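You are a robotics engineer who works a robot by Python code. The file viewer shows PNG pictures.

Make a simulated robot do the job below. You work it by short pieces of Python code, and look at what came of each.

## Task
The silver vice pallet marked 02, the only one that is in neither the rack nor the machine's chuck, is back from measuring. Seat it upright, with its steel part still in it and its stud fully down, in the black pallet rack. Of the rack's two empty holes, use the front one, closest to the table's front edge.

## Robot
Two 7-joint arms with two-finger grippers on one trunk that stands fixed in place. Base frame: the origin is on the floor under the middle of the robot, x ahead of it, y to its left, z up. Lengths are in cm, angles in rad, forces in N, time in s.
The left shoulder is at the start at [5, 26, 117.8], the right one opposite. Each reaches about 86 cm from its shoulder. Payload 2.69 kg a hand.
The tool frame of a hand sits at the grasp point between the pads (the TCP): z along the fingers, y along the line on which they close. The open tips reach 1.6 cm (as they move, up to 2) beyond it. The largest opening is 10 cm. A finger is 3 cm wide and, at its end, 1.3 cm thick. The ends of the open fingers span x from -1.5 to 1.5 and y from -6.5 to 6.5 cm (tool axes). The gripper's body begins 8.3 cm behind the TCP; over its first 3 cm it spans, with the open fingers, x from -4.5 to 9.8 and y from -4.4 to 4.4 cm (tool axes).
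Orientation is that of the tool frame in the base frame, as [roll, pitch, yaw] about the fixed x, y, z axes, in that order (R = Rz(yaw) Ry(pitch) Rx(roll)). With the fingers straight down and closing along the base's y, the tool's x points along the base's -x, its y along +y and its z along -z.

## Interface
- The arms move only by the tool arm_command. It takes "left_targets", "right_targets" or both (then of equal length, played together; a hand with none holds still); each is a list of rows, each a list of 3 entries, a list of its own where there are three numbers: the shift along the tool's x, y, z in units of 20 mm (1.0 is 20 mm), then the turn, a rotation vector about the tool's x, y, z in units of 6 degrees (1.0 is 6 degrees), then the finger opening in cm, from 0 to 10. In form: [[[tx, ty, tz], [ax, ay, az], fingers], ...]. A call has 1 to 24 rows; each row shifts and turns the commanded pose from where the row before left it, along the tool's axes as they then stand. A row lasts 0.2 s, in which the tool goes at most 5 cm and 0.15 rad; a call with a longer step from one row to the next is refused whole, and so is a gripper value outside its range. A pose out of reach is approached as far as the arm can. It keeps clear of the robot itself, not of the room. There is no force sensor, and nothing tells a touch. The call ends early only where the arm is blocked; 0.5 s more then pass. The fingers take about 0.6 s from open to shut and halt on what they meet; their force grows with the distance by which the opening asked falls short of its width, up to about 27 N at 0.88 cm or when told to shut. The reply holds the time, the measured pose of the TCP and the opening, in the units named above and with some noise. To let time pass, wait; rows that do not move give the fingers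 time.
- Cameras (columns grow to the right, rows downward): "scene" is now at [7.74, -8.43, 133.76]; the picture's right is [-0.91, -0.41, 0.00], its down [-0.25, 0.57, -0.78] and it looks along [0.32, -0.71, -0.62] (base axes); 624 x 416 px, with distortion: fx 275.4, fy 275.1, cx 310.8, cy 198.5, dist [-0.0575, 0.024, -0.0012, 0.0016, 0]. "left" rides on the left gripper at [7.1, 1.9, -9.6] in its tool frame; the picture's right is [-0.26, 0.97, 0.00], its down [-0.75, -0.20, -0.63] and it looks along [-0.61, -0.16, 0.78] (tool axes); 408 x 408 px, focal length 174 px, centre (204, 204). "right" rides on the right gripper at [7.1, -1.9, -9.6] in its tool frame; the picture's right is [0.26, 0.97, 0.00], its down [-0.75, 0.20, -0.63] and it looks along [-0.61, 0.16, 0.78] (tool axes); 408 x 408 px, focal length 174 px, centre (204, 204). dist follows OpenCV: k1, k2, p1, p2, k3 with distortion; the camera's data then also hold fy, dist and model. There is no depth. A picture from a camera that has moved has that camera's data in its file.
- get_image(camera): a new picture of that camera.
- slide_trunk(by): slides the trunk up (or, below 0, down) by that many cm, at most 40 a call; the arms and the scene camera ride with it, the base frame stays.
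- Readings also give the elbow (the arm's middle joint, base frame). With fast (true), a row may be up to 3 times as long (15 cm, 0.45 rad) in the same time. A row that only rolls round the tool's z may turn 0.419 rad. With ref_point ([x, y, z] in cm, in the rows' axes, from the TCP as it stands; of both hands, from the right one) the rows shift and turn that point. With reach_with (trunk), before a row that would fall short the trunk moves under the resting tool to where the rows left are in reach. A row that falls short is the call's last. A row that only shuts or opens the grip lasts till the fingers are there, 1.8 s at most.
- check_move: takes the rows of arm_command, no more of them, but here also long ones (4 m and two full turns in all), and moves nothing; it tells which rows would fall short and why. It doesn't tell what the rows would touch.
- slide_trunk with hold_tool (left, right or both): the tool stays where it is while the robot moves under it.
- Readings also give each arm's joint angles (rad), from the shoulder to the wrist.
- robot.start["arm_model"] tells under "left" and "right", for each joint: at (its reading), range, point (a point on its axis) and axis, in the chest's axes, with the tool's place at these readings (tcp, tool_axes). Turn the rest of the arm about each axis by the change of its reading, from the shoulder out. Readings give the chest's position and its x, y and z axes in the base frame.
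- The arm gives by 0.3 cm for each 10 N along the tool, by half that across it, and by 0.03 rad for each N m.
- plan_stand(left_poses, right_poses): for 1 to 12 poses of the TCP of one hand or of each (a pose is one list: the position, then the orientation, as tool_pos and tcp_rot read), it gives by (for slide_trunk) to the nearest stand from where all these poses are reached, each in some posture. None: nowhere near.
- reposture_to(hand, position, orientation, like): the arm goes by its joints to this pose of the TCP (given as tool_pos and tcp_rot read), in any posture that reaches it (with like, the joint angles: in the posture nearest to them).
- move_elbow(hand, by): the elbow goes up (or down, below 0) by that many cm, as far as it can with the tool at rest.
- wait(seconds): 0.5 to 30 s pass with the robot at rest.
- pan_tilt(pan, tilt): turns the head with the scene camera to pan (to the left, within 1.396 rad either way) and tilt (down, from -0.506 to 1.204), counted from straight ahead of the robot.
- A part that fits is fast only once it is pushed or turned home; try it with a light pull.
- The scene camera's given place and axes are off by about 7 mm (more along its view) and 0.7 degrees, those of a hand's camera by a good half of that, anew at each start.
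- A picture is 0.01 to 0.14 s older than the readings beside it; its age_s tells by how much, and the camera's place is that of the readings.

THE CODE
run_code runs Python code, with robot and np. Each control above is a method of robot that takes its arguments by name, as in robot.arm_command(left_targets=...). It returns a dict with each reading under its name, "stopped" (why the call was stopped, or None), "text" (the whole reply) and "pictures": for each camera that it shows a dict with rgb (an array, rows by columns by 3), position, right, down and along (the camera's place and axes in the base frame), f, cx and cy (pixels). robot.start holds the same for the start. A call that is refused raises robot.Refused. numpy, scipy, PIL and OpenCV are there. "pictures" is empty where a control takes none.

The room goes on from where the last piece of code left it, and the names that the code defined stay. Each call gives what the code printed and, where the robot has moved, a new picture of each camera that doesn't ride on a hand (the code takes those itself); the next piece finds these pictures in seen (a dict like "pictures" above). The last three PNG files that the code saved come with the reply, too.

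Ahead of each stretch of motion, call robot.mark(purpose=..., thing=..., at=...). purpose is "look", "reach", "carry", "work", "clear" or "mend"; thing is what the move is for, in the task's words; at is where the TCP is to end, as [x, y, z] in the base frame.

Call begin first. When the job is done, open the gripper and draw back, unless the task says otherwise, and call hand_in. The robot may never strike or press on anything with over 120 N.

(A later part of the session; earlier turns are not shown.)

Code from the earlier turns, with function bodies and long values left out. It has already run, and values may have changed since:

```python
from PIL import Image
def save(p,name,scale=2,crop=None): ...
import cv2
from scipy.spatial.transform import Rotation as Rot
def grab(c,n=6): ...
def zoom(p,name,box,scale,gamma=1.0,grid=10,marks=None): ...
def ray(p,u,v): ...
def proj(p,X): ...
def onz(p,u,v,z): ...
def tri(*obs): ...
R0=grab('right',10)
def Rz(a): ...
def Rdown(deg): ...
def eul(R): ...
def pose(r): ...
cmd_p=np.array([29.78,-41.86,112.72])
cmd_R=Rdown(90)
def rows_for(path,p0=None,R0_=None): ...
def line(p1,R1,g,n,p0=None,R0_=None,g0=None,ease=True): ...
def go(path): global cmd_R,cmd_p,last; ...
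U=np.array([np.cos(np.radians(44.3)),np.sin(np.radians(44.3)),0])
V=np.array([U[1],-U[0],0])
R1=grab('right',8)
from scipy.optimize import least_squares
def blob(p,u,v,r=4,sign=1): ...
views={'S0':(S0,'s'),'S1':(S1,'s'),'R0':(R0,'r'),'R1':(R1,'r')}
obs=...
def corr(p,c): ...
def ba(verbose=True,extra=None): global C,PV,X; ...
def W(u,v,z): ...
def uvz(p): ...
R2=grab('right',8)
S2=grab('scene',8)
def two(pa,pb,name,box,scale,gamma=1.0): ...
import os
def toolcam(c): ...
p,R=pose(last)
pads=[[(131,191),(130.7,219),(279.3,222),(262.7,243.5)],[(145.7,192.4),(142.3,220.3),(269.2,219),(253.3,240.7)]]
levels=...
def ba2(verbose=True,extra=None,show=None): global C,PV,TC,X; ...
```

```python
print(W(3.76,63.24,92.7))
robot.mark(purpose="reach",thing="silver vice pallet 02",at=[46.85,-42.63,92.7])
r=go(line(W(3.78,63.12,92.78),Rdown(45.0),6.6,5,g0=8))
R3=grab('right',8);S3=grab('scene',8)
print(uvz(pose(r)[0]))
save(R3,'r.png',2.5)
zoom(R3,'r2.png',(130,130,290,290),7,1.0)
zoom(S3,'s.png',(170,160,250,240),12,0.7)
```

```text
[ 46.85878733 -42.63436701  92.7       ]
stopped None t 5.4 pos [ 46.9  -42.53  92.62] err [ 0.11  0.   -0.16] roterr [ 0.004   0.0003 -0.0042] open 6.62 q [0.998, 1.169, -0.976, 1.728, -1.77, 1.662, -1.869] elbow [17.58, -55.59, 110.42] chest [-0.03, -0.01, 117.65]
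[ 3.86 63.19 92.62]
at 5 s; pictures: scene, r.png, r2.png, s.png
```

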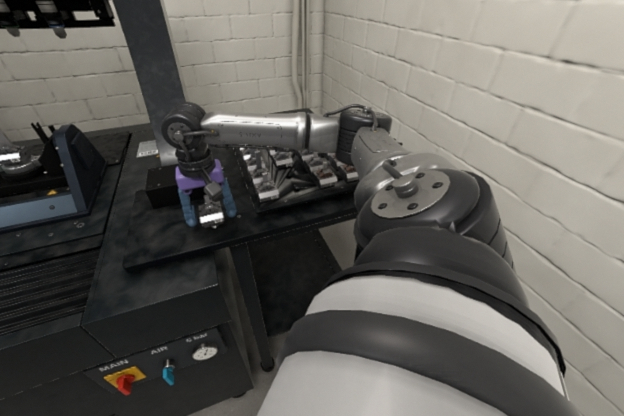

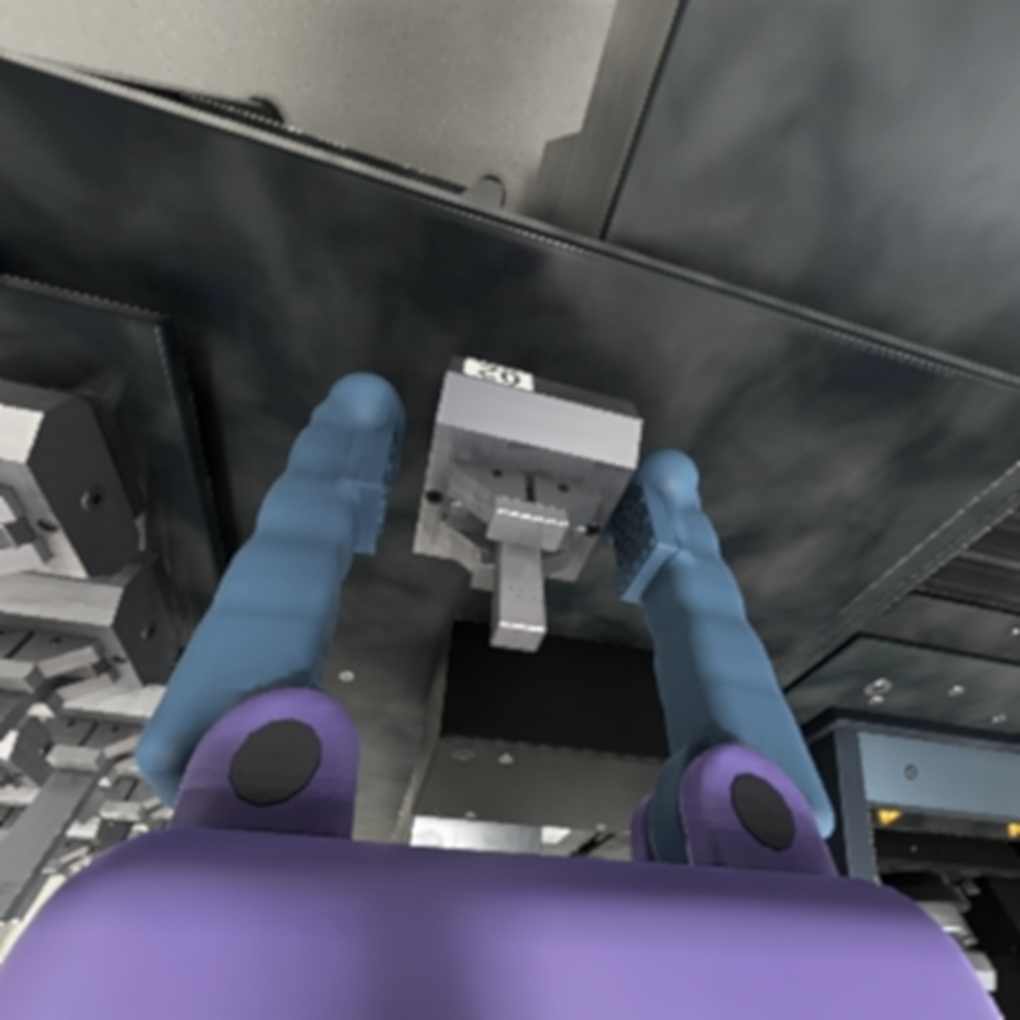

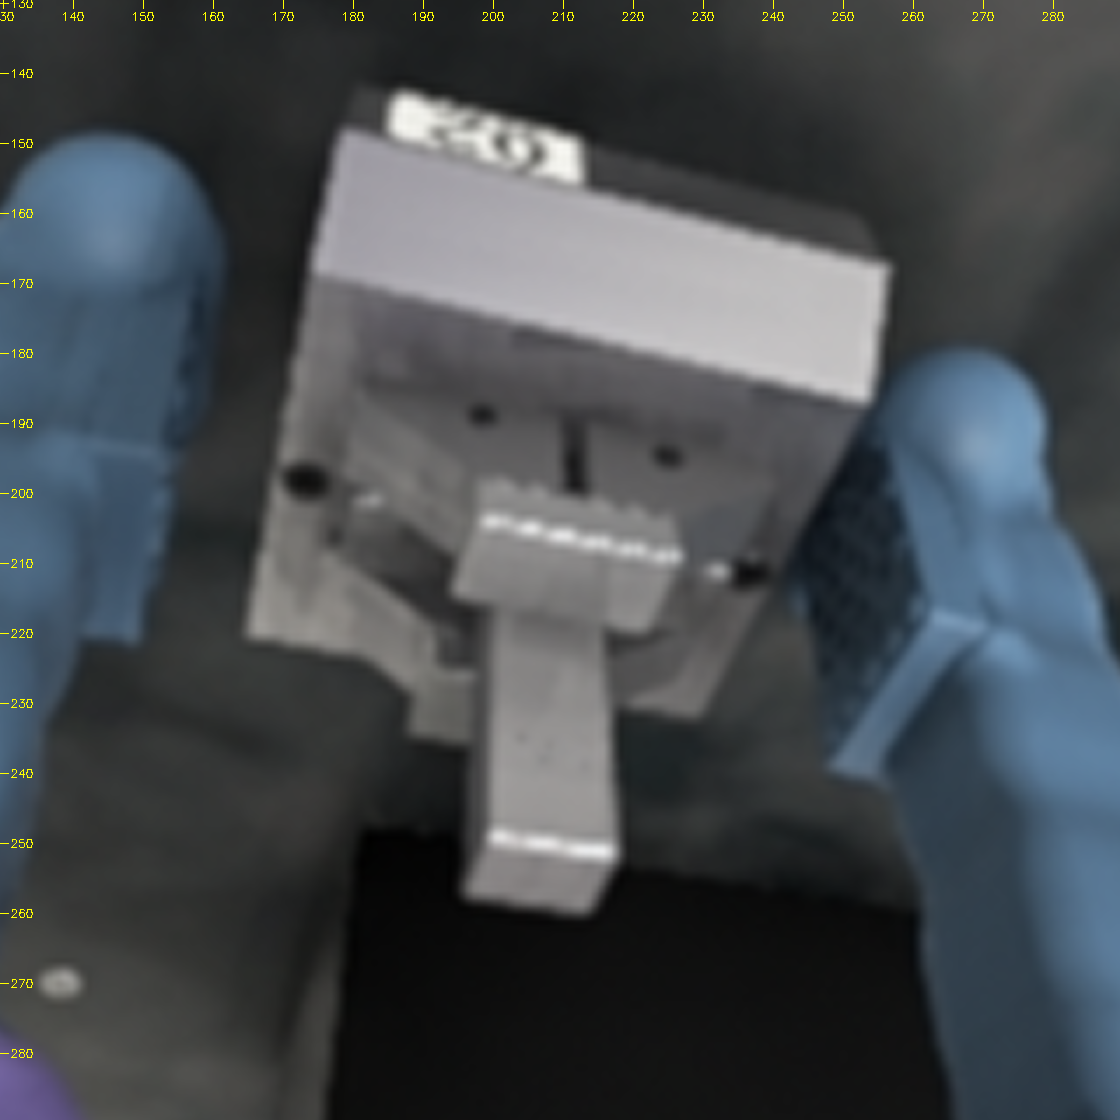

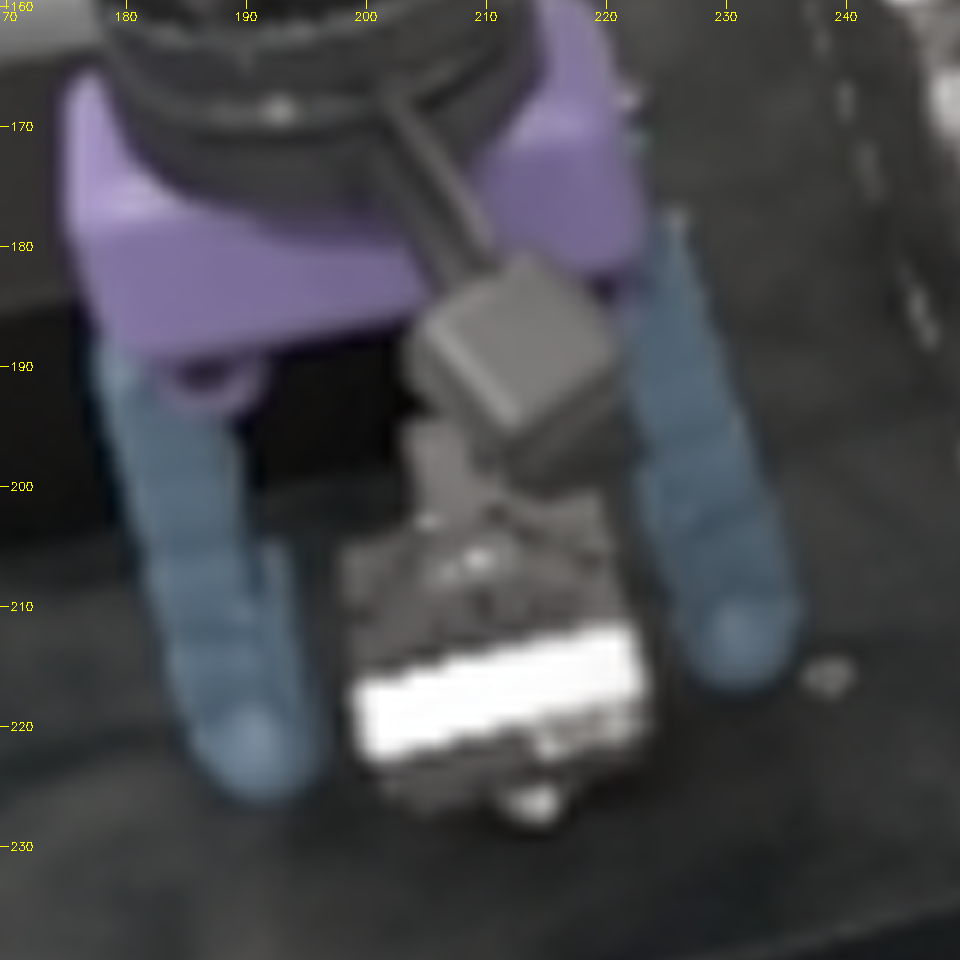

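```python
views['R3']=(R3,'r')
del obs['pdL']['R1']
for n,uv in {'pFLt':(253.8,187.5),'pFRt':(173.8,168.3),'pFLl':(257,167.3),'pFRl':(178.2,147.6),'pBR':(164.6,220.6),'pBL':(229.6,232.2),'pdR':(173.3,198.2),'pdL':(236.5,211.6),'ptop':(206.7,254.8),'t2':blob(R3,138.2,270,5),'bR':blob(R3,202,303,4),'n1dL':blob(R3,18,210,4,-1)}.items(): obs[n]['R3']=uv
pads.append([(154.3,194.8),(149.3,221.6),(262.6,217.6),(248,239.6)])
ba2()
def tool_now(n=10):
    ps=[];Rs=[]
    for i in range(n):
        r=robot.get_image(camera='right')
        if 'right_tool_pos' not in r: return pose(last)
        p,R=pose(r);ps.append(p);Rs.append(R)
    return np.mean(ps,0),Rot.from_matrix(Rs).mean().as_matrix()
p,R=tool_now(); print(uvz(p))
for n in ['pFLt','pFRt','pBR','pBL','pdR','pdL','ptop']: print(n,(R.T@(X[n]-p)).round(2))
```

```text
C {'s': array([ 0.2843, -0.2825,  1.1414,  0.0016,  0.0045,  0.006 ]), 'r': array([-0.1778,  0.1023,  0.0281, -0.011 ,  0.0075, -0.0049])} sd [0.0461 0.2127 0.2433 0.003  0.0034 0.0031] pads [ 1.04  4.22 -2.43  3.56 -2.34  3.14 -2.35] cost 33.973786223119525
tscrew [-2.11 64.99 88.07] sd [0.1  0.09 0.33] {'S0': [0.1, -0.3], 'S1': [0.0, -0.1], 'R0': [-0.1, 0.0], 'R1': [0.0, -0.0], 'R2': [0.1, -0.1]}
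rscrew [-13.75  63.88  90.55] sd [0.09 0.08 0.31] {'S0': [-0.3, 1.2], 'R0': [0.0, 0.0], 'R1': [-0.3, 0.2], 'R2': [0.0, -0.0]}
bR [ 7.13 76.3  94.34] sd [0.15 0.12 0.32] {'S0': [-0.0, -0.2], 'R0': [-0.0, 0.2], 'R1': [0.1, -0.2], 'R2': [0.1, 0.1], 'R3': [-0.1, -0.1]}
bL [14.91 76.26 94.34] sd [0.18 0.13 0.32] {'S0': [-0.1, 0.1], 'R0': [0.2, -0.1], 'R1': [-0.0, -0.1], 'R2': [-0.1, 0.3]}
t2 [-1.16 82.72 88.08] sd [0.13 0.17 0.33] {'S0': [0.0, 0.2], 'R1': [-0.0, 0.1], 'R2': [-0.2, 0.1], 'R3': [0.2, -0.1]}
t3 [-0.91 89.2  88.08] sd [0.16 0.19 0.33] {'S0': [0.1, 0.0], 'R1': [0.1, 0.0], 'R2': [-0.0, -0.0]}
hole1 [-17.58  66.84  90.31] sd [0.11 0.15 0.36] {'R0': [0.1, 0.2], 'R1': [-0.2, 0.0]}
hole2 [-17.5   73.21  90.31] sd [0.13 0.18 0.36] {'R0': [-0.2, -0.0], 'R1': [0.3, -0.2]}
pFLt [ 6.11 61.05 93.63] sd [0.13 0.08 0.32] {'S0': [0.2, 0.5], 'R0': [-0.1, -0.3], 'R1': [-0.1, 0.3], 'R2': [0.3, 0.5], 'R3': [-0.0, -0.4]}
pFRt [ 1.31 61.11 93.63] sd [0.11 0.07 0.32] {'S0': [0.4, 0.4], 'R0': [-0.1, 0.1], 'R1': [-0.0, 0.7], 'R2': [0.2, -0.1], 'R3': [-0.0, -0.1]}
pFLl [ 6.14 60.22 92.64] sd [0.14 0.08 0.34] {'S0': [-0.2, -0.1], 'R0': [-0.1, -0.1], 'R1': [0.2, -0.1], 'R2': [0.5, 0.1], 'R3': [-0.4, -0.1]}
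pFRl [ 1.29 60.32 92.64] sd [0.11 0.08 0.34] {'S0': [0.1, -0.2], 'R1': [0.3, 0.7], 'R2': [0.2, -0.2], 'R3': [-0.2, -0.1]}
pBR [ 1.37 65.32 93.62] sd [0.11 0.1  0.32] {'S0': [0.4, -0.3], 'R0': [0.3, -0.4], 'R1': [0.4, 0.0], 'R2': [0.3, 0.0], 'R3': [-0.3, 0.1]}
pBL [ 6.21 65.23 93.62] sd [0.14 0.09 0.32] {'S0': [0.0, 0.1], 'R1': [0.1, -0.5], 'R2': [-0.2, 0.1], 'R3': [0.1, 0.2]}
ptop [ 3.71 63.06 97.44] sd [0.13 0.08 0.31] {'S0': [0.0, -0.3], 'R0': [-0.0, 0.0], 'R1': [0.3, -0.0], 'R2': [0.1, 0.0], 'R3': [-0.1, -0.1]}
pdR [ 1.62 63.17 93.62] sd [0.11 0.08 0.32] {'R1': [0.0, 0.1], 'R2': [0.3, 0.1], 'R0': [-0.2, 0.2], 'R3': [-0.2, -0.2]}
pdL [ 5.96 63.22 93.62] sd [0.16 0.1  0.32] {'R2': [-2.9, -1.0], 'R3': [0.6, 0.8]}
n1FLl [-7.58 63.85 92.74] sd [0.1  0.1  0.32] {'R1': [-0.1, 0.3], 'R2': [0.1, -0.2], 'R0': [0.0, 0.0], 'S2': [0.2, -0.1]}
n1dL [-7.72 66.62 93.89] sd [0.09 0.13 0.31] {'R1': [-0.3, -0.0], 'R2': [-0.4, -0.1], 'R3': [0.4, 0.0]}
n1FLt [-7.41 64.62 93.89] sd [0.1  0.12 0.32] {'R2': [-0.2, 0.1], 'S2': [-0.5, 0.4]}
n1FRl [-12.34  64.08  92.74] sd [0.1  0.15 0.32] {'R2': [0.1, -0.1], 'S2': [0.1, -0.7]}
n1BL [-7.28 68.66 93.89] sd [0.1  0.14 0.32] {'R1': [0.9, -0.1], 'R2': [-0.4, 0.2]}
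n3dL [-23.24  66.82  93.89] sd [0.1  0.12 0.32] {'R0': [0.1, -0.0], 'R1': [-0.1, 0.1]}
[ 3.86 63.19 92.62]
pFLt [ 2.13  2.27 -1.  ]
pFRt [ 2.1  -2.53 -1.01]
pBR [-2.11 -2.51 -1.01]
pBL [-2.05  2.33 -1.  ]
pdR [ 0.04 -2.24 -1.01]
pdL [-0.04  2.1  -0.99]
ptop [ 0.15 -0.14 -4.82]
at 5 s; pictures: none, as the robot has not moved
```

```python
obs['pdL']['R2']=(224,166)
tp=cmd_p-0.08*U
r=go([(tp,cmd_R,5.4),(tp,cmd_R,3.5)])
R4=grab('right',8);S4=grab('scene',8)
print(uvz(pose(r)[0]))
two(R3,R4,'r.png',(140,130,280,270),5,1.0)
zoom(S4,'s.png',(170,160,250,240),12,0.7)
zoom(R4,'r2.png',(130,130,290,290),7,1.0)
os.remove('a.png'); os.remove('b.png')
```

```text
stopped None t 6.4 pos [ 46.86 -42.66  92.66] err [ 0.13 -0.07 -0.12] roterr [ 0.0061 -0.0018 -0.0022] open 4.55 q [0.997, 1.173, -0.976, 1.731, -1.77, 1.658, -1.869] elbow [17.2, -55.99, 110.8] chest [-0.02, -0.01, 117.65]
[ 3.74 63.26 92.66]
at 6 s; pictures: scene, r.png, s.png, r2.png
```

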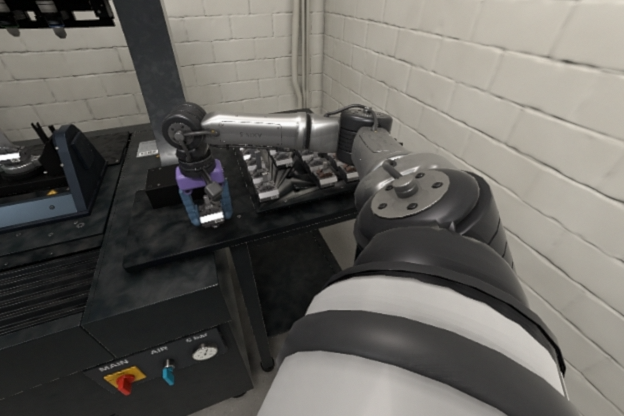

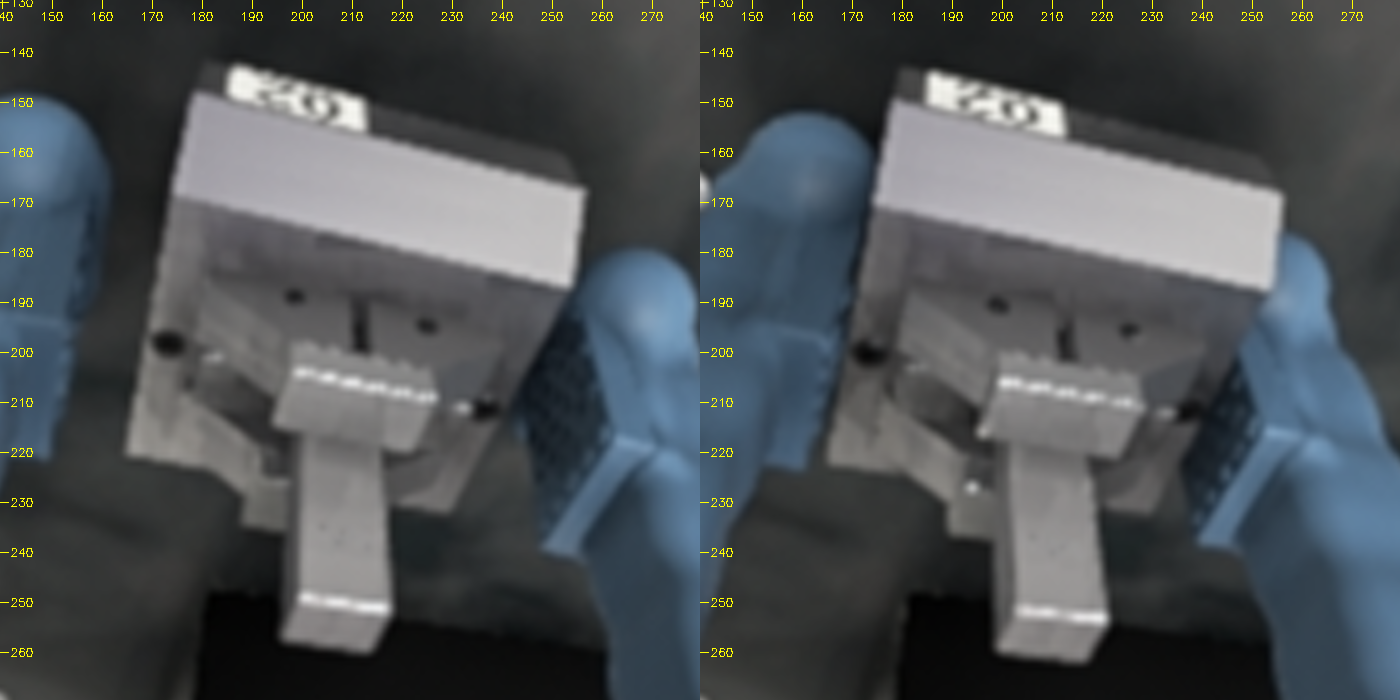

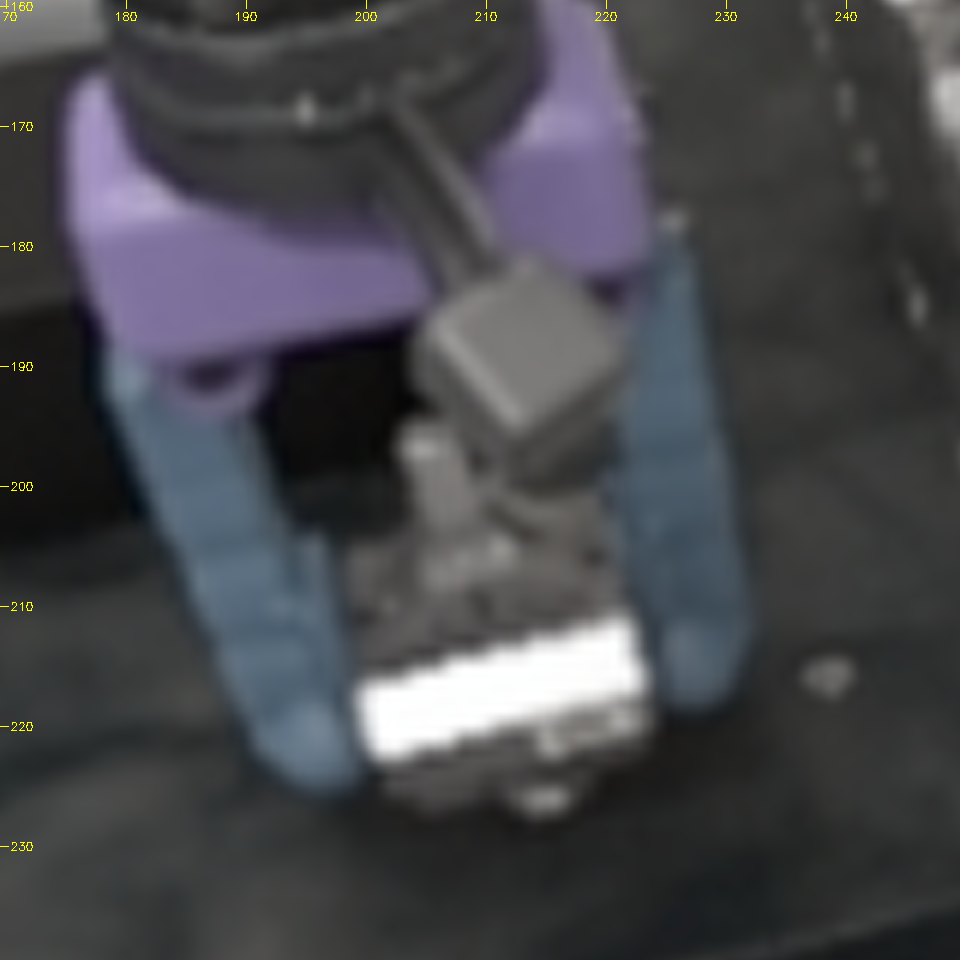

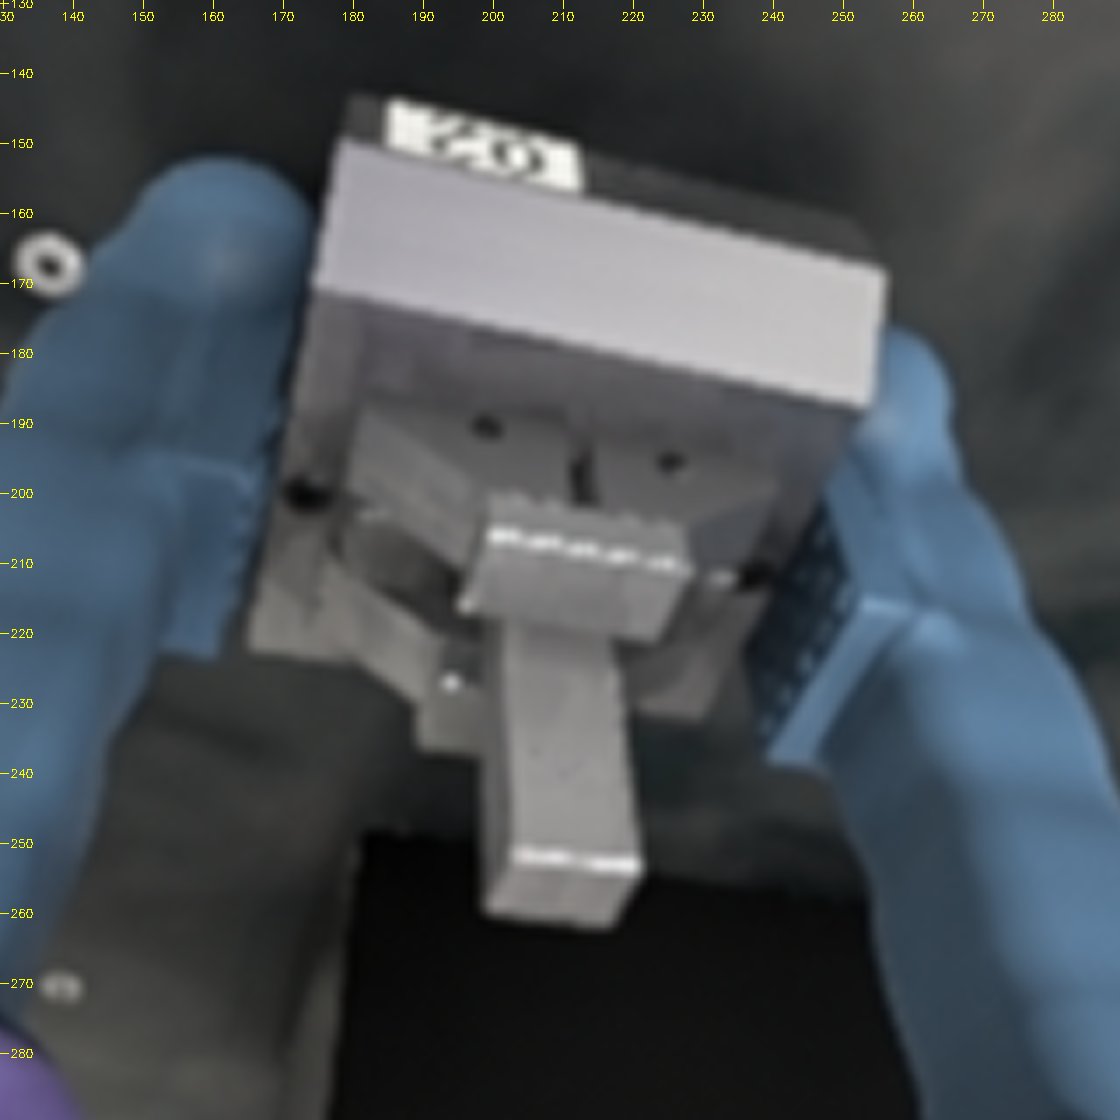

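```python
obs['tscrew']['R4']=(136.6,167.3); views['R4']=(R4,'r'); obs['t2']['R4']=blob(R4,138.2,270.6,5); obs['bR']['R4']=blob(R4,202,303,4)
pads.append([(164,198),(160.6,223.6),(252.6,216),(239,238.6)])
def wid(X,PV): return np.array([(np.linalg.norm(X['pFLt']-X['pFRt'])-4.82)/0.08])
ba2(extra=wid,show=['tscrew','rscrew','hole1','hole2','pdR','pdL','ptop','n1dL','n3dL'])
# pallet model: origin at top centre, axes as the tool's (x front, y along u, z down)
cen=np.mean([X[n] for n in ['pFLt','pFRt','pBL','pBR']],0)
ey=X['pFLt']-X['pFRt']+X['pBL']-X['pBR']+X['pFLl']-X['pFRl']; ex=X['pFLt']+X['pFRt']-X['pBL']-X['pBR']
h1=np.degrees(np.arctan2(ey[1],ey[0])); h2=np.degrees(np.arctan2(ex[1],ex[0]))-90; print('heading',h1,h2,uvz(cen))
Rp0=Rdown((h1+h2)/2)
model={n:Rp0.T@(X[n]-cen) for n in ['pFLt','pFRt','pFLl','pFRl','pBR','pBL','pdR','pdL','ptop']}
print({k:v.round(2).tolist() for k,v in model.items()})
# dense tracking against the R3 picture for the change of pose
def track(pa,pb,pts,win=11):
    a=cv2.cvtColor(np.clip(pa['rgb'],0,255).astype(np.uint8),cv2.COLOR_RGB2GRAY);b=cv2.cvtColor(np.clip(pb['rgb'],0,255).astype(np.uint8),cv2.COLOR_RGB2GRAY)
    q,st,e=cv2.calcOpticalFlowPyrLK(a,b,np.float32(pts).reshape(-1,1,2),None,winSize=(win,win),maxLevel=1); return q[:,0]
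def pnp(cam,mp,uv,t0=(0,0,-1),R0_=np.eye(3)):
    f=lambda x:(proj(cam,(Rot.from_rotvec(x[3:]).as_matrix()@R0_@np.array(mp).T).T+x[:3])-np.array(uv)).ravel()
    s=least_squares(f,np.r_[t0,0,0,0.],loss='soft_l1',f_scale=0.5); return s.x[:3],Rot.from_rotvec(s.x[3:]).as_matrix()@R0_,np.abs(s.fun).max()
mn=list(model)
t3,Q3,e=pnp(TC,[model[n] for n in mn],[obs[n]['R3'] for n in mn]);print('R3',t3.round(2),np.degrees(Rot.from_matrix(Q3).as_rotvec()).round(2),e)
uv4={'pFLt':(253.8,188),'pFRt':(174,170.3),'pFLl':(256.5,168.3),'pFRl':(177.9,149.2),'pBR':(164.8,222.5),'pBL':(230,232.3),'pdR':(173.4,200.3),'pdL':(237,212.2),'ptop':(210,257)}
t4,Q4,e=pnp(TC,[model[n] for n in mn],[uv4[n] for n in mn]);print('R4',t4.round(2),np.degrees(Rot.from_matrix(Q4).as_rotvec()).round(2),e,'stud tip',(t4+Q4@[0,0,5.6]).round(2))
print('n1 part',[uvz(x) if i==0 else x for i,x in enumerate(tri((PV['R2'],7,185),(PV['S2'],264,173)))])
for nm,uv,v in [('c1r2',(257,151),73.2),('c3r1',(324.5,162),66.8),('c3r2',(315,149),73.2),('c2r3',(280,137),79.6)]:
    o,d=ray(PV['S2'],*uv); print(nm,uvz(o+d*(v-o@V)/(d@V)))
```

```text
C {'s': array([ 0.2337, -0.3026,  1.2057,  0.0019,  0.0049,  0.0059]), 'r': array([-0.1613,  0.1263,  0.0507, -0.011 ,  0.0065, -0.0048])} sd [0.0424 0.2156 0.2458 0.0026 0.0032 0.0029] pads [ 1.03  4.2  -2.46  3.54 -2.37  3.13 -2.38  2.51 -2.42] cost 29.442008070692737
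tscrew [-2.12 64.99 88.14] sd [0.09 0.08 0.32] {'S0': [0.1, -0.4], 'S1': [0.0, -0.1], 'R0': [-0.1, 0.0], 'R1': [0.0, -0.0], 'R2': [-0.0, -0.2], 'R4': [0.1, 0.0]}
rscrew [-13.73  63.88  90.59] sd [0.09 0.08 0.32] {'S0': [-0.3, 1.2], 'R0': [0.0, 0.0], 'R1': [-0.3, 0.2], 'R2': [0.0, -0.0]}
hole1 [-17.56  66.84  90.35] sd [0.11 0.15 0.36] {'R0': [0.1, 0.2], 'R1': [-0.2, 0.0]}
hole2 [-17.49  73.21  90.35] sd [0.13 0.18 0.36] {'R0': [-0.2, -0.0], 'R1': [0.3, -0.2]}
ptop [ 3.71 63.09 97.44] sd [0.13 0.08 0.31] {'S0': [0.0, -0.2], 'R0': [-0.1, -0.0], 'R1': [0.3, 0.0], 'R2': [-0.0, 0.0], 'R3': [-0.1, -0.1]}
pdR [ 1.62 63.17 93.69] sd [0.11 0.08 0.32] {'R1': [0.0, 0.0], 'R2': [0.3, -0.0], 'R0': [-0.1, 0.2], 'R3': [-0.2, -0.1]}
pdL [ 5.83 63.13 93.69] sd [0.13 0.08 0.32] {'R2': [0.2, 0.3], 'R3': [-0.2, -0.2]}
n1dL [-7.72 66.63 93.92] sd [0.09 0.13 0.32] {'R1': [-0.3, -0.0], 'R2': [-0.4, -0.2], 'R3': [0.4, 0.0]}
n3dL [-23.22  66.82  93.92] sd [0.1  0.12 0.32] {'R0': [0.1, -0.0], 'R1': [-0.1, 0.1]}
heading 45.29711423388949 45.27278623119571 [ 3.74 63.17 93.69]
{'pFLt': [2.08, 2.39, -0.0], 'pFRt': [2.1, -2.39, -0.0], 'pFLl': [2.89, 2.44, 1.02], 'pFRl': [2.88, -2.4, 1.02], 'pBR': [-2.09, -2.41, 0.0], 'pBL': [-2.08, 2.41, 0.0], 'pdR': [0.04, -2.12, -0.0], 'pdL': [0.01, 2.1, -0.0], 'ptop': [0.08, -0.02, -3.76]}
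R3 [-0.02  0.03 -1.04] [ 0.04  0.16 -0.38] 0.23983916971459962
R4 [-0.06  0.07 -1.1 ] [ 2.03  0.15 -0.32] 0.4234067513802131 stud tip [-0.05 -0.13  4.49]
n1 part [array([-9.89, 66.89, 97.58]), [0.05, 0.05]]
c1r2 [ -9.87  73.2  100.11]
c3r1 [-25.23  66.8   97.24]
c3r2 [-25.2   73.2   97.67]
c2r3 [-17.49  79.6   99.61]
at 6 s; pictures: none, as the robot has not moved
```

```python
robot.mark(purpose="carry",thing="silver vice pallet 02 to the rack's front empty hole",at=[float(x) for x in W(-17.56,66.8,92.9)])
u0,v0,z0=uvz(cmd_p)
path=[(W(u0,v0,z0+0.7),cmd_R,3.5),(W(u0,v0,z0+2.4),cmd_R,3.5),(W(u0-0.1,v0,z0+4.9),cmd_R,3.5),(W(u0-0.7,v0+0.1,z0+7.6),cmd_R,3.5),(W(u0-1.7,v0+0.3,z0+9.6),cmd_R,3.5)]
r=go(path)
R5=grab('right',8);S5=grab('scene',8)
print(uvz(pose(r)[0]))
save(R5,'r.png',2.5)
two(R4,R5,'r2.png',(140,130,280,270),5,1.0)
zoom(S5,'s.png',(170,150,260,240),11,0.7)
os.remove('a.png'); os.remove('b.png')
```

```text
stopped None t 7.9 pos [ 45.82 -43.93 102.33] err [ 0.1   0.06 -0.05] roterr [ 0.0047  0.001  -0.0032] open 4.51 q [1.154, 1.206, -0.888, 1.745, -1.667, 1.878, -1.878] elbow [17.35, -56.13, 113.16] chest [0.01, -0.04, 117.65]
[  2.11  63.44 102.33]
at 8 s; pictures: scene, r.png, r2.png, s.png
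```

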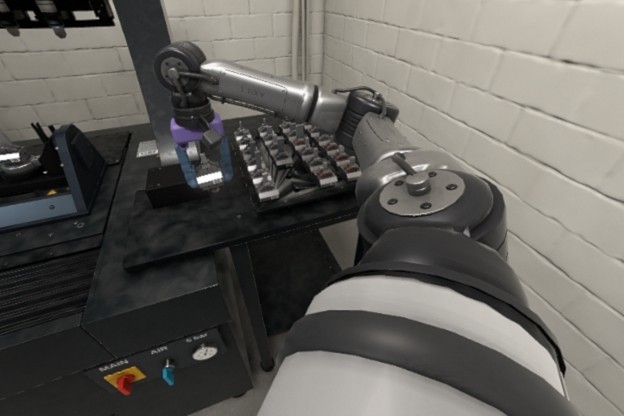

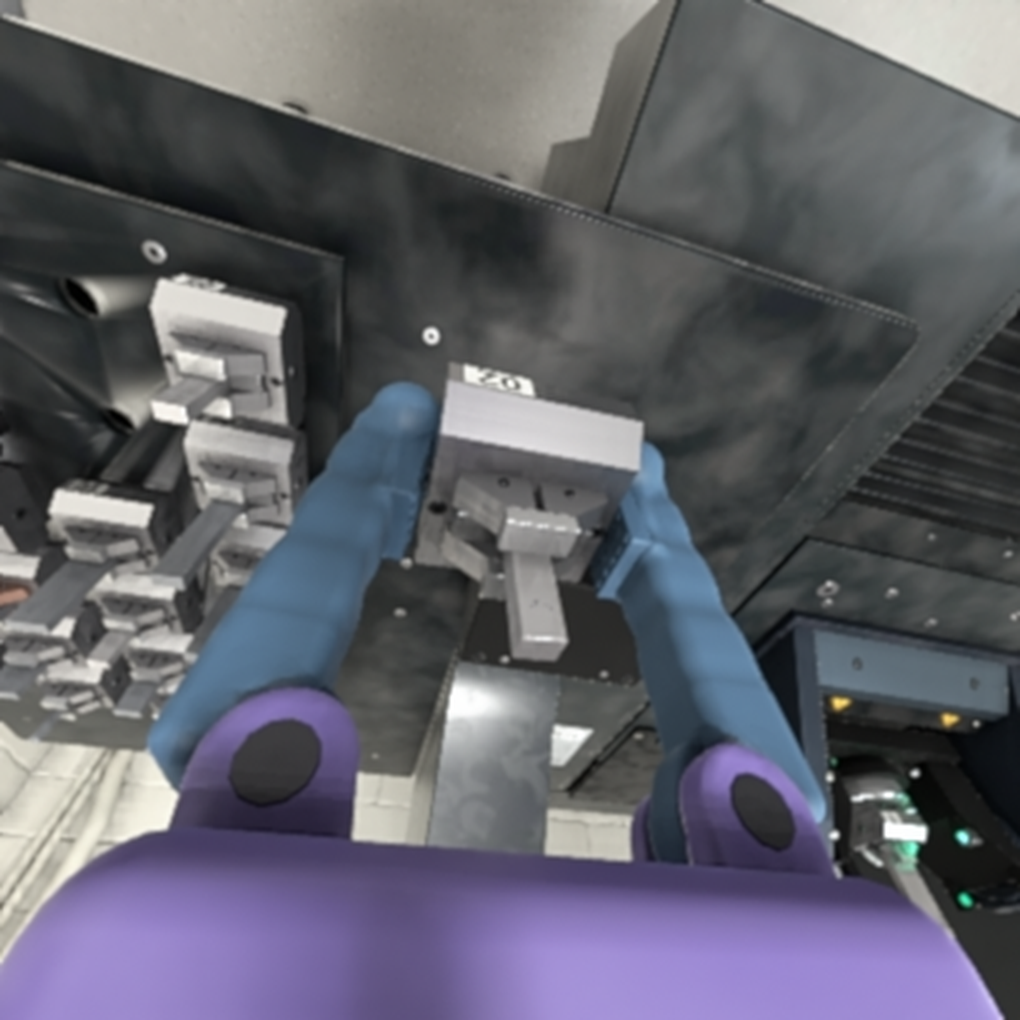

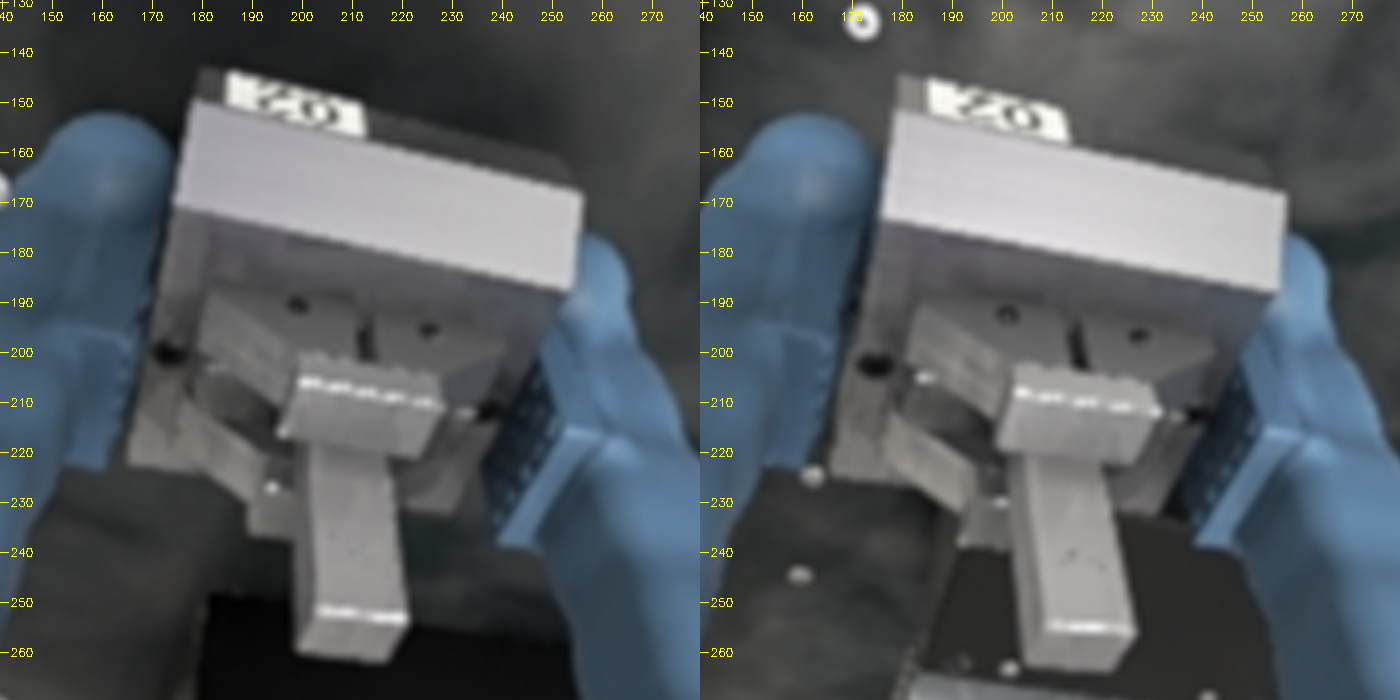

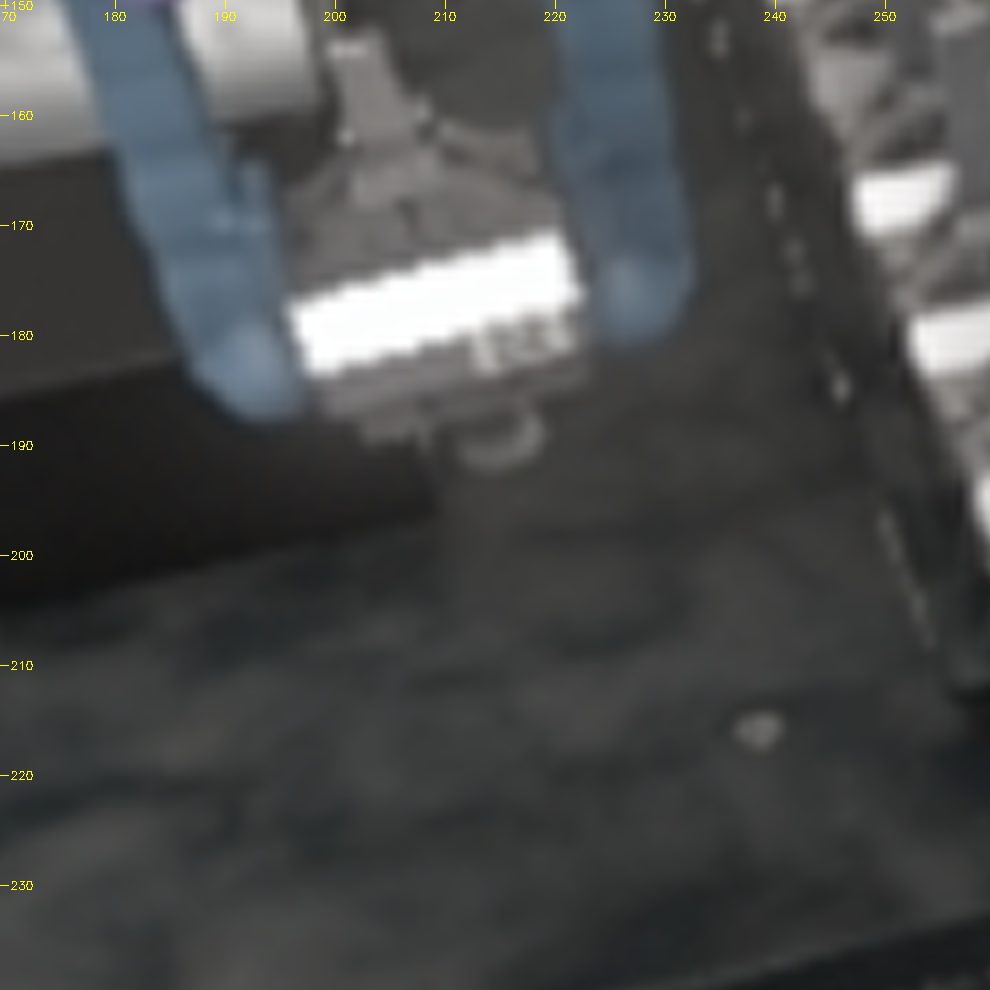

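```python
zoom(R5,'r2.png',(150,135,270,275),8,1.0)
zoom(R5,'r.png',(0,80,140,190),8,0.55)
pts4=[uv4[n] for n in mn]; q=track(R4,R5,pts4,9); print(dict(zip(mn,q.round(1).tolist())))
```

```text
{'pFLt': [254.8000030517578, 188.5], 'pFRt': [174.8000030517578, 173.10000610351562], 'pFLl': [257.3999938964844, 168.5], 'pFRl': [178.10000610351562, 144.60000610351562], 'pBR': [166.1999969482422, 224.89999389648438], 'pBL': [230.39999389648438, 232.60000610351562], 'pdR': [174.8000030517578, 202.5], 'pdL': [238.6999969482422, 213.1999969482422], 'ptop': [258.8999938964844, 221.3000030517578]}
at 8 s; pictures: r2.png, r.png
```

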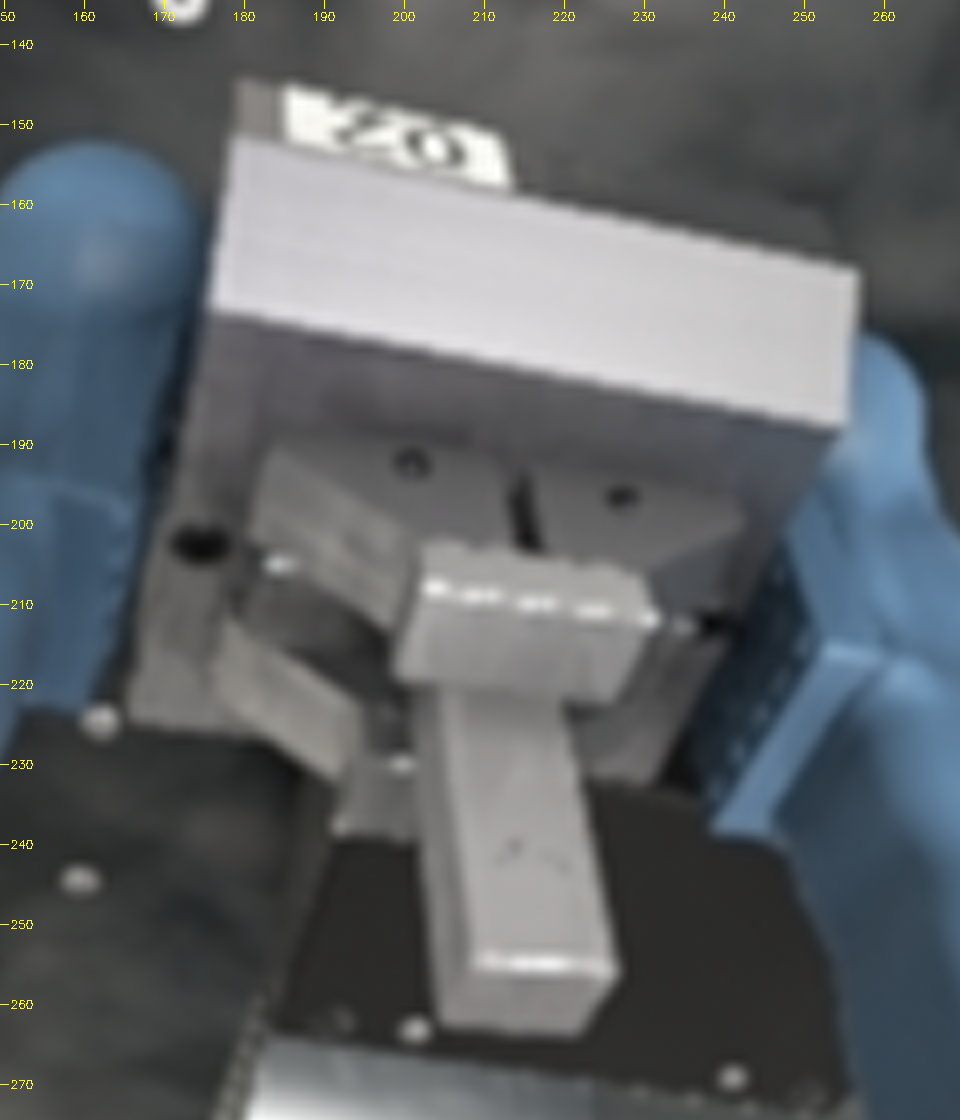

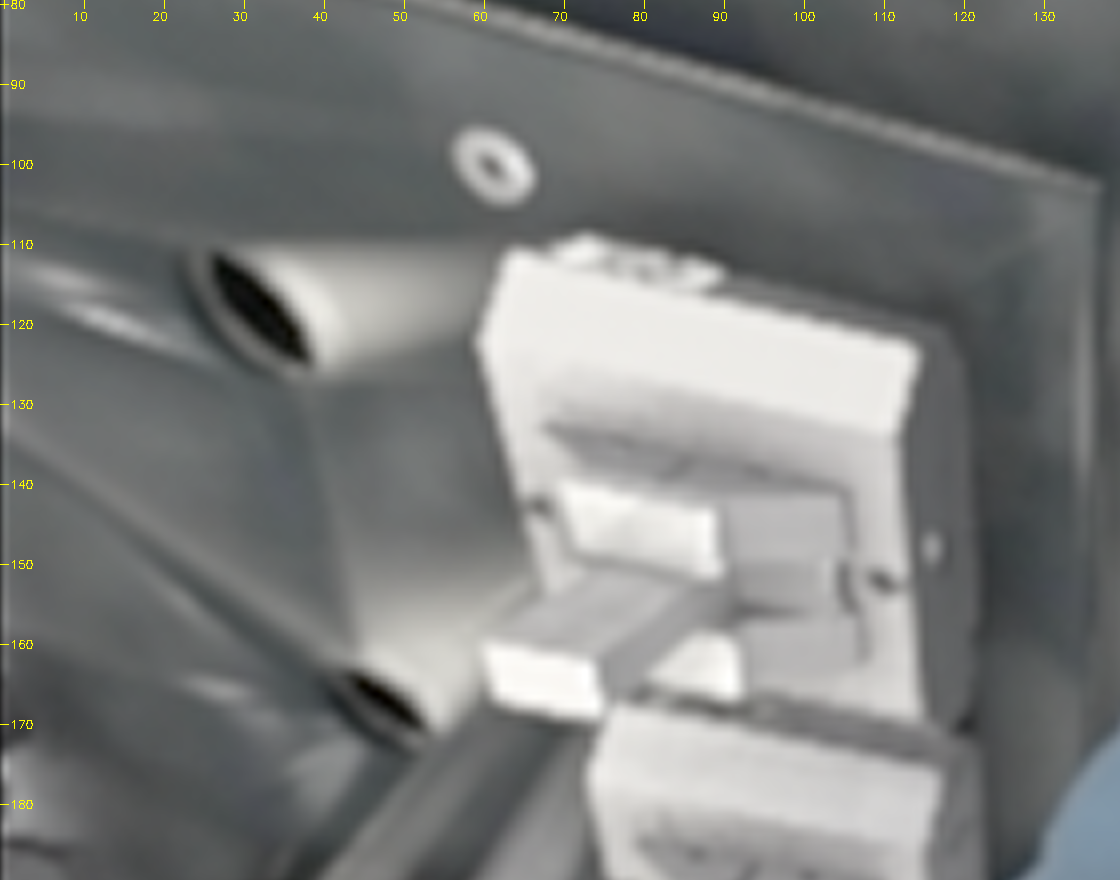

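```python
uv5={'pFLt':(255,188.2),'pFRt':(175.4,173),'pFLl':(257.2,168.3),'pFRl':(178.6,151.2),'pBR':(165.4,224.8),'pBL':(231,232.3),'pdR':(174.6,202.5),'pdL':(238.7,212.4),'ptop':(215.3,259.4)}
views['R5']=(R5,'r')
obs['rscrew']['R5']=(61.2,100.3);obs['tscrew']['R5']=blob(R5,172.2,133.8,6);obs['hole1']['R5']=(32.2,118);obs['hole2']['R5']=(47.3,167.3)
obs['t2']['R5']=blob(R5,162,224.5,3);obs['t3']['R5']=blob(R5,159.5,244.4,4);obs['bR']['R5']=blob(R5,201.4,263.2,3);obs['bL']['R5']=blob(R5,241.1,269.2,3)
obs['n1dL']['R5']=(109.5,152);obs['n1FLl']['R5']=(114.5,122.8);obs['n1FLt']['R5']=(112,133.7);obs['n1FRl']['R5']=(63,110.5)
obs['n1dR']={'R5':(67,142.7),'R2':(13.5,151.5)}; del obs['n1dR']
ba2(extra=wid,show=['tscrew','rscrew','hole1','hole2','pdR','pdL','ptop','n1dL','n3dL','n1FLl','n1FRl','n1FLt'])
t5,Q5,e=pnp(TC,[model[n] for n in mn],[uv5[n] for n in mn]);print('R5',t5.round(2),np.degrees(Rot.from_matrix(Q5).as_rotvec()).round(2),e,'stud tip',(t5+Q5@[0,0,5.6]).round(2))
t3,Q3,e=pnp(TC,[model[n] for n in mn],[obs[n]['R3'] for n in mn]);print('R3',t3.round(2),np.degrees(Rot.from_matrix(Q3).as_rotvec()).round(2),e)
print('n1dR',uvz(onz(PV['R5'],67,142.7,X['n1dL'][2])))
p,R=pose(last); S5c=corr(S5,C['s'])
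tip=p+R@(t5+Q5@[0,0,5.55]); print('tip',uvz(tip))
ring=[p+R@(t5+Q5@[0.75*np.cos(a),0.75*np.sin(a),5.55]) for a in np.linspace(0,6.28,12)]
zoom(S5,'s.png',(185,150,235,200),18,0.6,marks=np.vstack([proj(S5c,ring),proj(S5c,[p+R@(t5+Q5@model[n]) for n in mn])]))
```

```text
C {'s': array([ 2.7450e-01, -3.3350e-01,  1.1419e+00,  1.1000e-03,  4.9000e-03,
        6.6000e-03]), 'r': array([-0.1527,  0.1232,  0.0568, -0.0101,  0.0057, -0.005 ])} sd [0.0423 0.2155 0.2467 0.0027 0.0032 0.0029] pads [ 1.03  4.2  -2.44  3.54 -2.35  3.13 -2.36  2.52 -2.4 ] cost 297.27077587109295
tscrew [-2.13 64.99 88.13] sd [0.09 0.08 0.32] {'S0': [0.1, -0.4], 'S1': [0.0, -0.1], 'R0': [0.0, 0.1], 'R1': [0.0, -0.1], 'R2': [0.0, -0.2], 'R4': [0.1, 0.1], 'R5': [-0.2, -0.0]}
rscrew [-13.77  63.89  90.58] sd [0.09 0.08 0.32] {'S0': [-0.3, 1.1], 'R0': [0.0, 0.0], 'R1': [-0.4, 0.2], 'R2': [0.0, 0.0], 'R5': [-0.0, -0.1]}
hole1 [-17.6   66.89  90.24] sd [0.09 0.12 0.34] {'R0': [0.2, 0.1], 'R1': [0.1, -0.0], 'R5': [-0.4, 0.1]}
hole2 [-17.56  73.3   90.25] sd [0.1  0.15 0.34] {'R0': [-0.4, -0.2], 'R1': [0.3, -0.2], 'R5': [0.1, -0.1]}
ptop [ 3.71 63.11 97.42] sd [0.13 0.08 0.31] {'S0': [-0.0, -0.2], 'R0': [-0.0, 0.0], 'R1': [0.3, -0.0], 'R2': [-0.0, 0.0], 'R3': [-0.1, -0.1]}
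pdR [ 1.61 63.19 93.65] sd [0.11 0.08 0.32] {'R1': [0.0, 0.0], 'R2': [0.2, -0.0], 'R0': [-0.1, 0.2], 'R3': [-0.2, -0.1]}
pdL [ 5.83 63.14 93.66] sd [0.13 0.08 0.32] {'R2': [0.2, 0.3], 'R3': [-0.2, -0.2]}
n1FLl [-7.59 63.89 92.74] sd [0.09 0.09 0.33] {'R1': [-0.2, 0.3], 'R2': [0.2, -0.1], 'R0': [0.0, -0.0], 'S2': [0.2, -0.1], 'R5': [-0.1, -0.1]}
n1dL [-7.75 66.66 93.9 ] sd [0.09 0.11 0.32] {'R1': [-0.4, -0.0], 'R2': [-0.5, -0.1], 'R3': [0.4, 0.1], 'R5': [0.1, -0.1]}
n1FLt [-7.42 64.63 93.89] sd [0.09 0.1  0.32] {'R2': [-0.2, -0.2], 'S2': [-0.5, 0.5], 'R5': [-0.0, 0.3]}
n1FRl [-12.39  64.1   92.73] sd [0.09 0.13 0.33] {'R2': [-0.1, -0.3], 'S2': [0.2, -0.6], 'R5': [0.3, 0.2]}
n3dL [-23.27  66.84  93.89] sd [0.1  0.12 0.32] {'R0': [0.1, -0.0], 'R1': [-0.0, 0.1]}
R5 [-0.06  0.16 -1.18] [ 4.73  0.37 -0.26] 0.9034759647882709 stud tip [-0.03 -0.3   4.4 ]
R3 [-0.01  0.03 -1.03] [ 0.09  0.2  -0.36] 0.2398391709045029
n1dR [-11.93  66.81  93.9 ]
tip [ 1.83 63.46 97.97]
at 8 s; pictures: s.png
```

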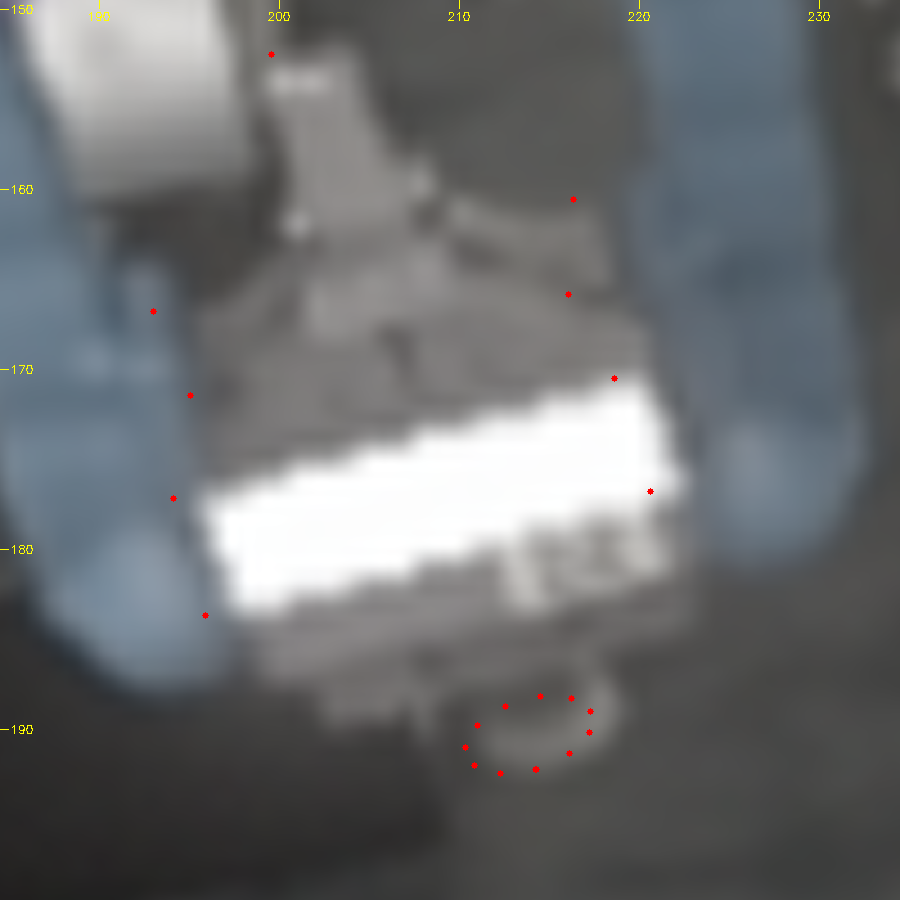

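```python
for n in ['t2','t3','bR','bL']: print(n,obs[n]['R5'],proj(PV['R5'],X[n]).round(1))
from scipy.ndimage import map_coordinates
def rim(p,c,angs,r0,r1):
    a=p['rgb']; g=a[...,2]-a[...,0]; out=[]
    lum=a.mean(2)
    for an in np.radians(angs):
        rr=np.arange(r0,r1,0.1); xs=c[0]+rr*np.cos(an); ys=c[1]-rr*np.sin(an)
        v=map_coordinates(lum,[ys,xs],order=3); d=np.gradient(v); i=np.argmax(-d); out.append((xs[i],ys[i]))
    return out
def fitball(L,Rr):
    def f(x):
        res=[]
        for s,pts in ((-1,L),(1,Rr)):
            c=np.array([x[0],s*x[1],x[2]])
            for uv in pts:
                o,d=ray(TC,*uv); w=c-o; res.append(np.linalg.norm(w-d*(w@d))-x[3])
        return res
    s=least_squares(f,[0.8,4,1,0.8],loss='soft_l1',f_scale=0.02); return s.x.round(2),np.abs(s.fun).max().round(3)
print('open10',fitball(rim(R0,(117,162),range(30,150,10),12,22),rim(R0,(289,199),range(0,130,10),8,16)))
print('open8',fitball(rim(R2,(134,163),range(30,150,10),12,22),rim(R2,(276,194),range(0,120,10),8,16)))
print('open6.6',fitball(rim(R3,(145,165),range(30,150,10),12,22),rim(R3,(268,191),range(0,120,10),8,16)))
print('open4.5',fitball(rim(R5,(161,167),range(50,150,10),11,20),rim(R4,(255,187),range(0,70,10),7,15)))
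```

```text
t2 (162.1, 224.41) [[162.  224.6]]
t3 (159.53, 244.53) [[159.4 244.7]]
bR (202.36, 262.66) [[213.9 236.8]]
bL (241.13, 269.21) [[259.5 245.1]]
open10 (array([0.33, 6.09, 0.74, 1.15]), np.float64(0.374))
open8 (array([0.99, 4.92, 0.56, 0.89]), np.float64(0.022))
open6.6 (array([0.97, 4.25, 0.66, 0.91]), np.float64(0.031))
open4.5 (array([0.96, 3.24, 0.79, 0.9 ]), np.float64(0.01))
at 8 s; pictures: none, as the robot has not moved
```

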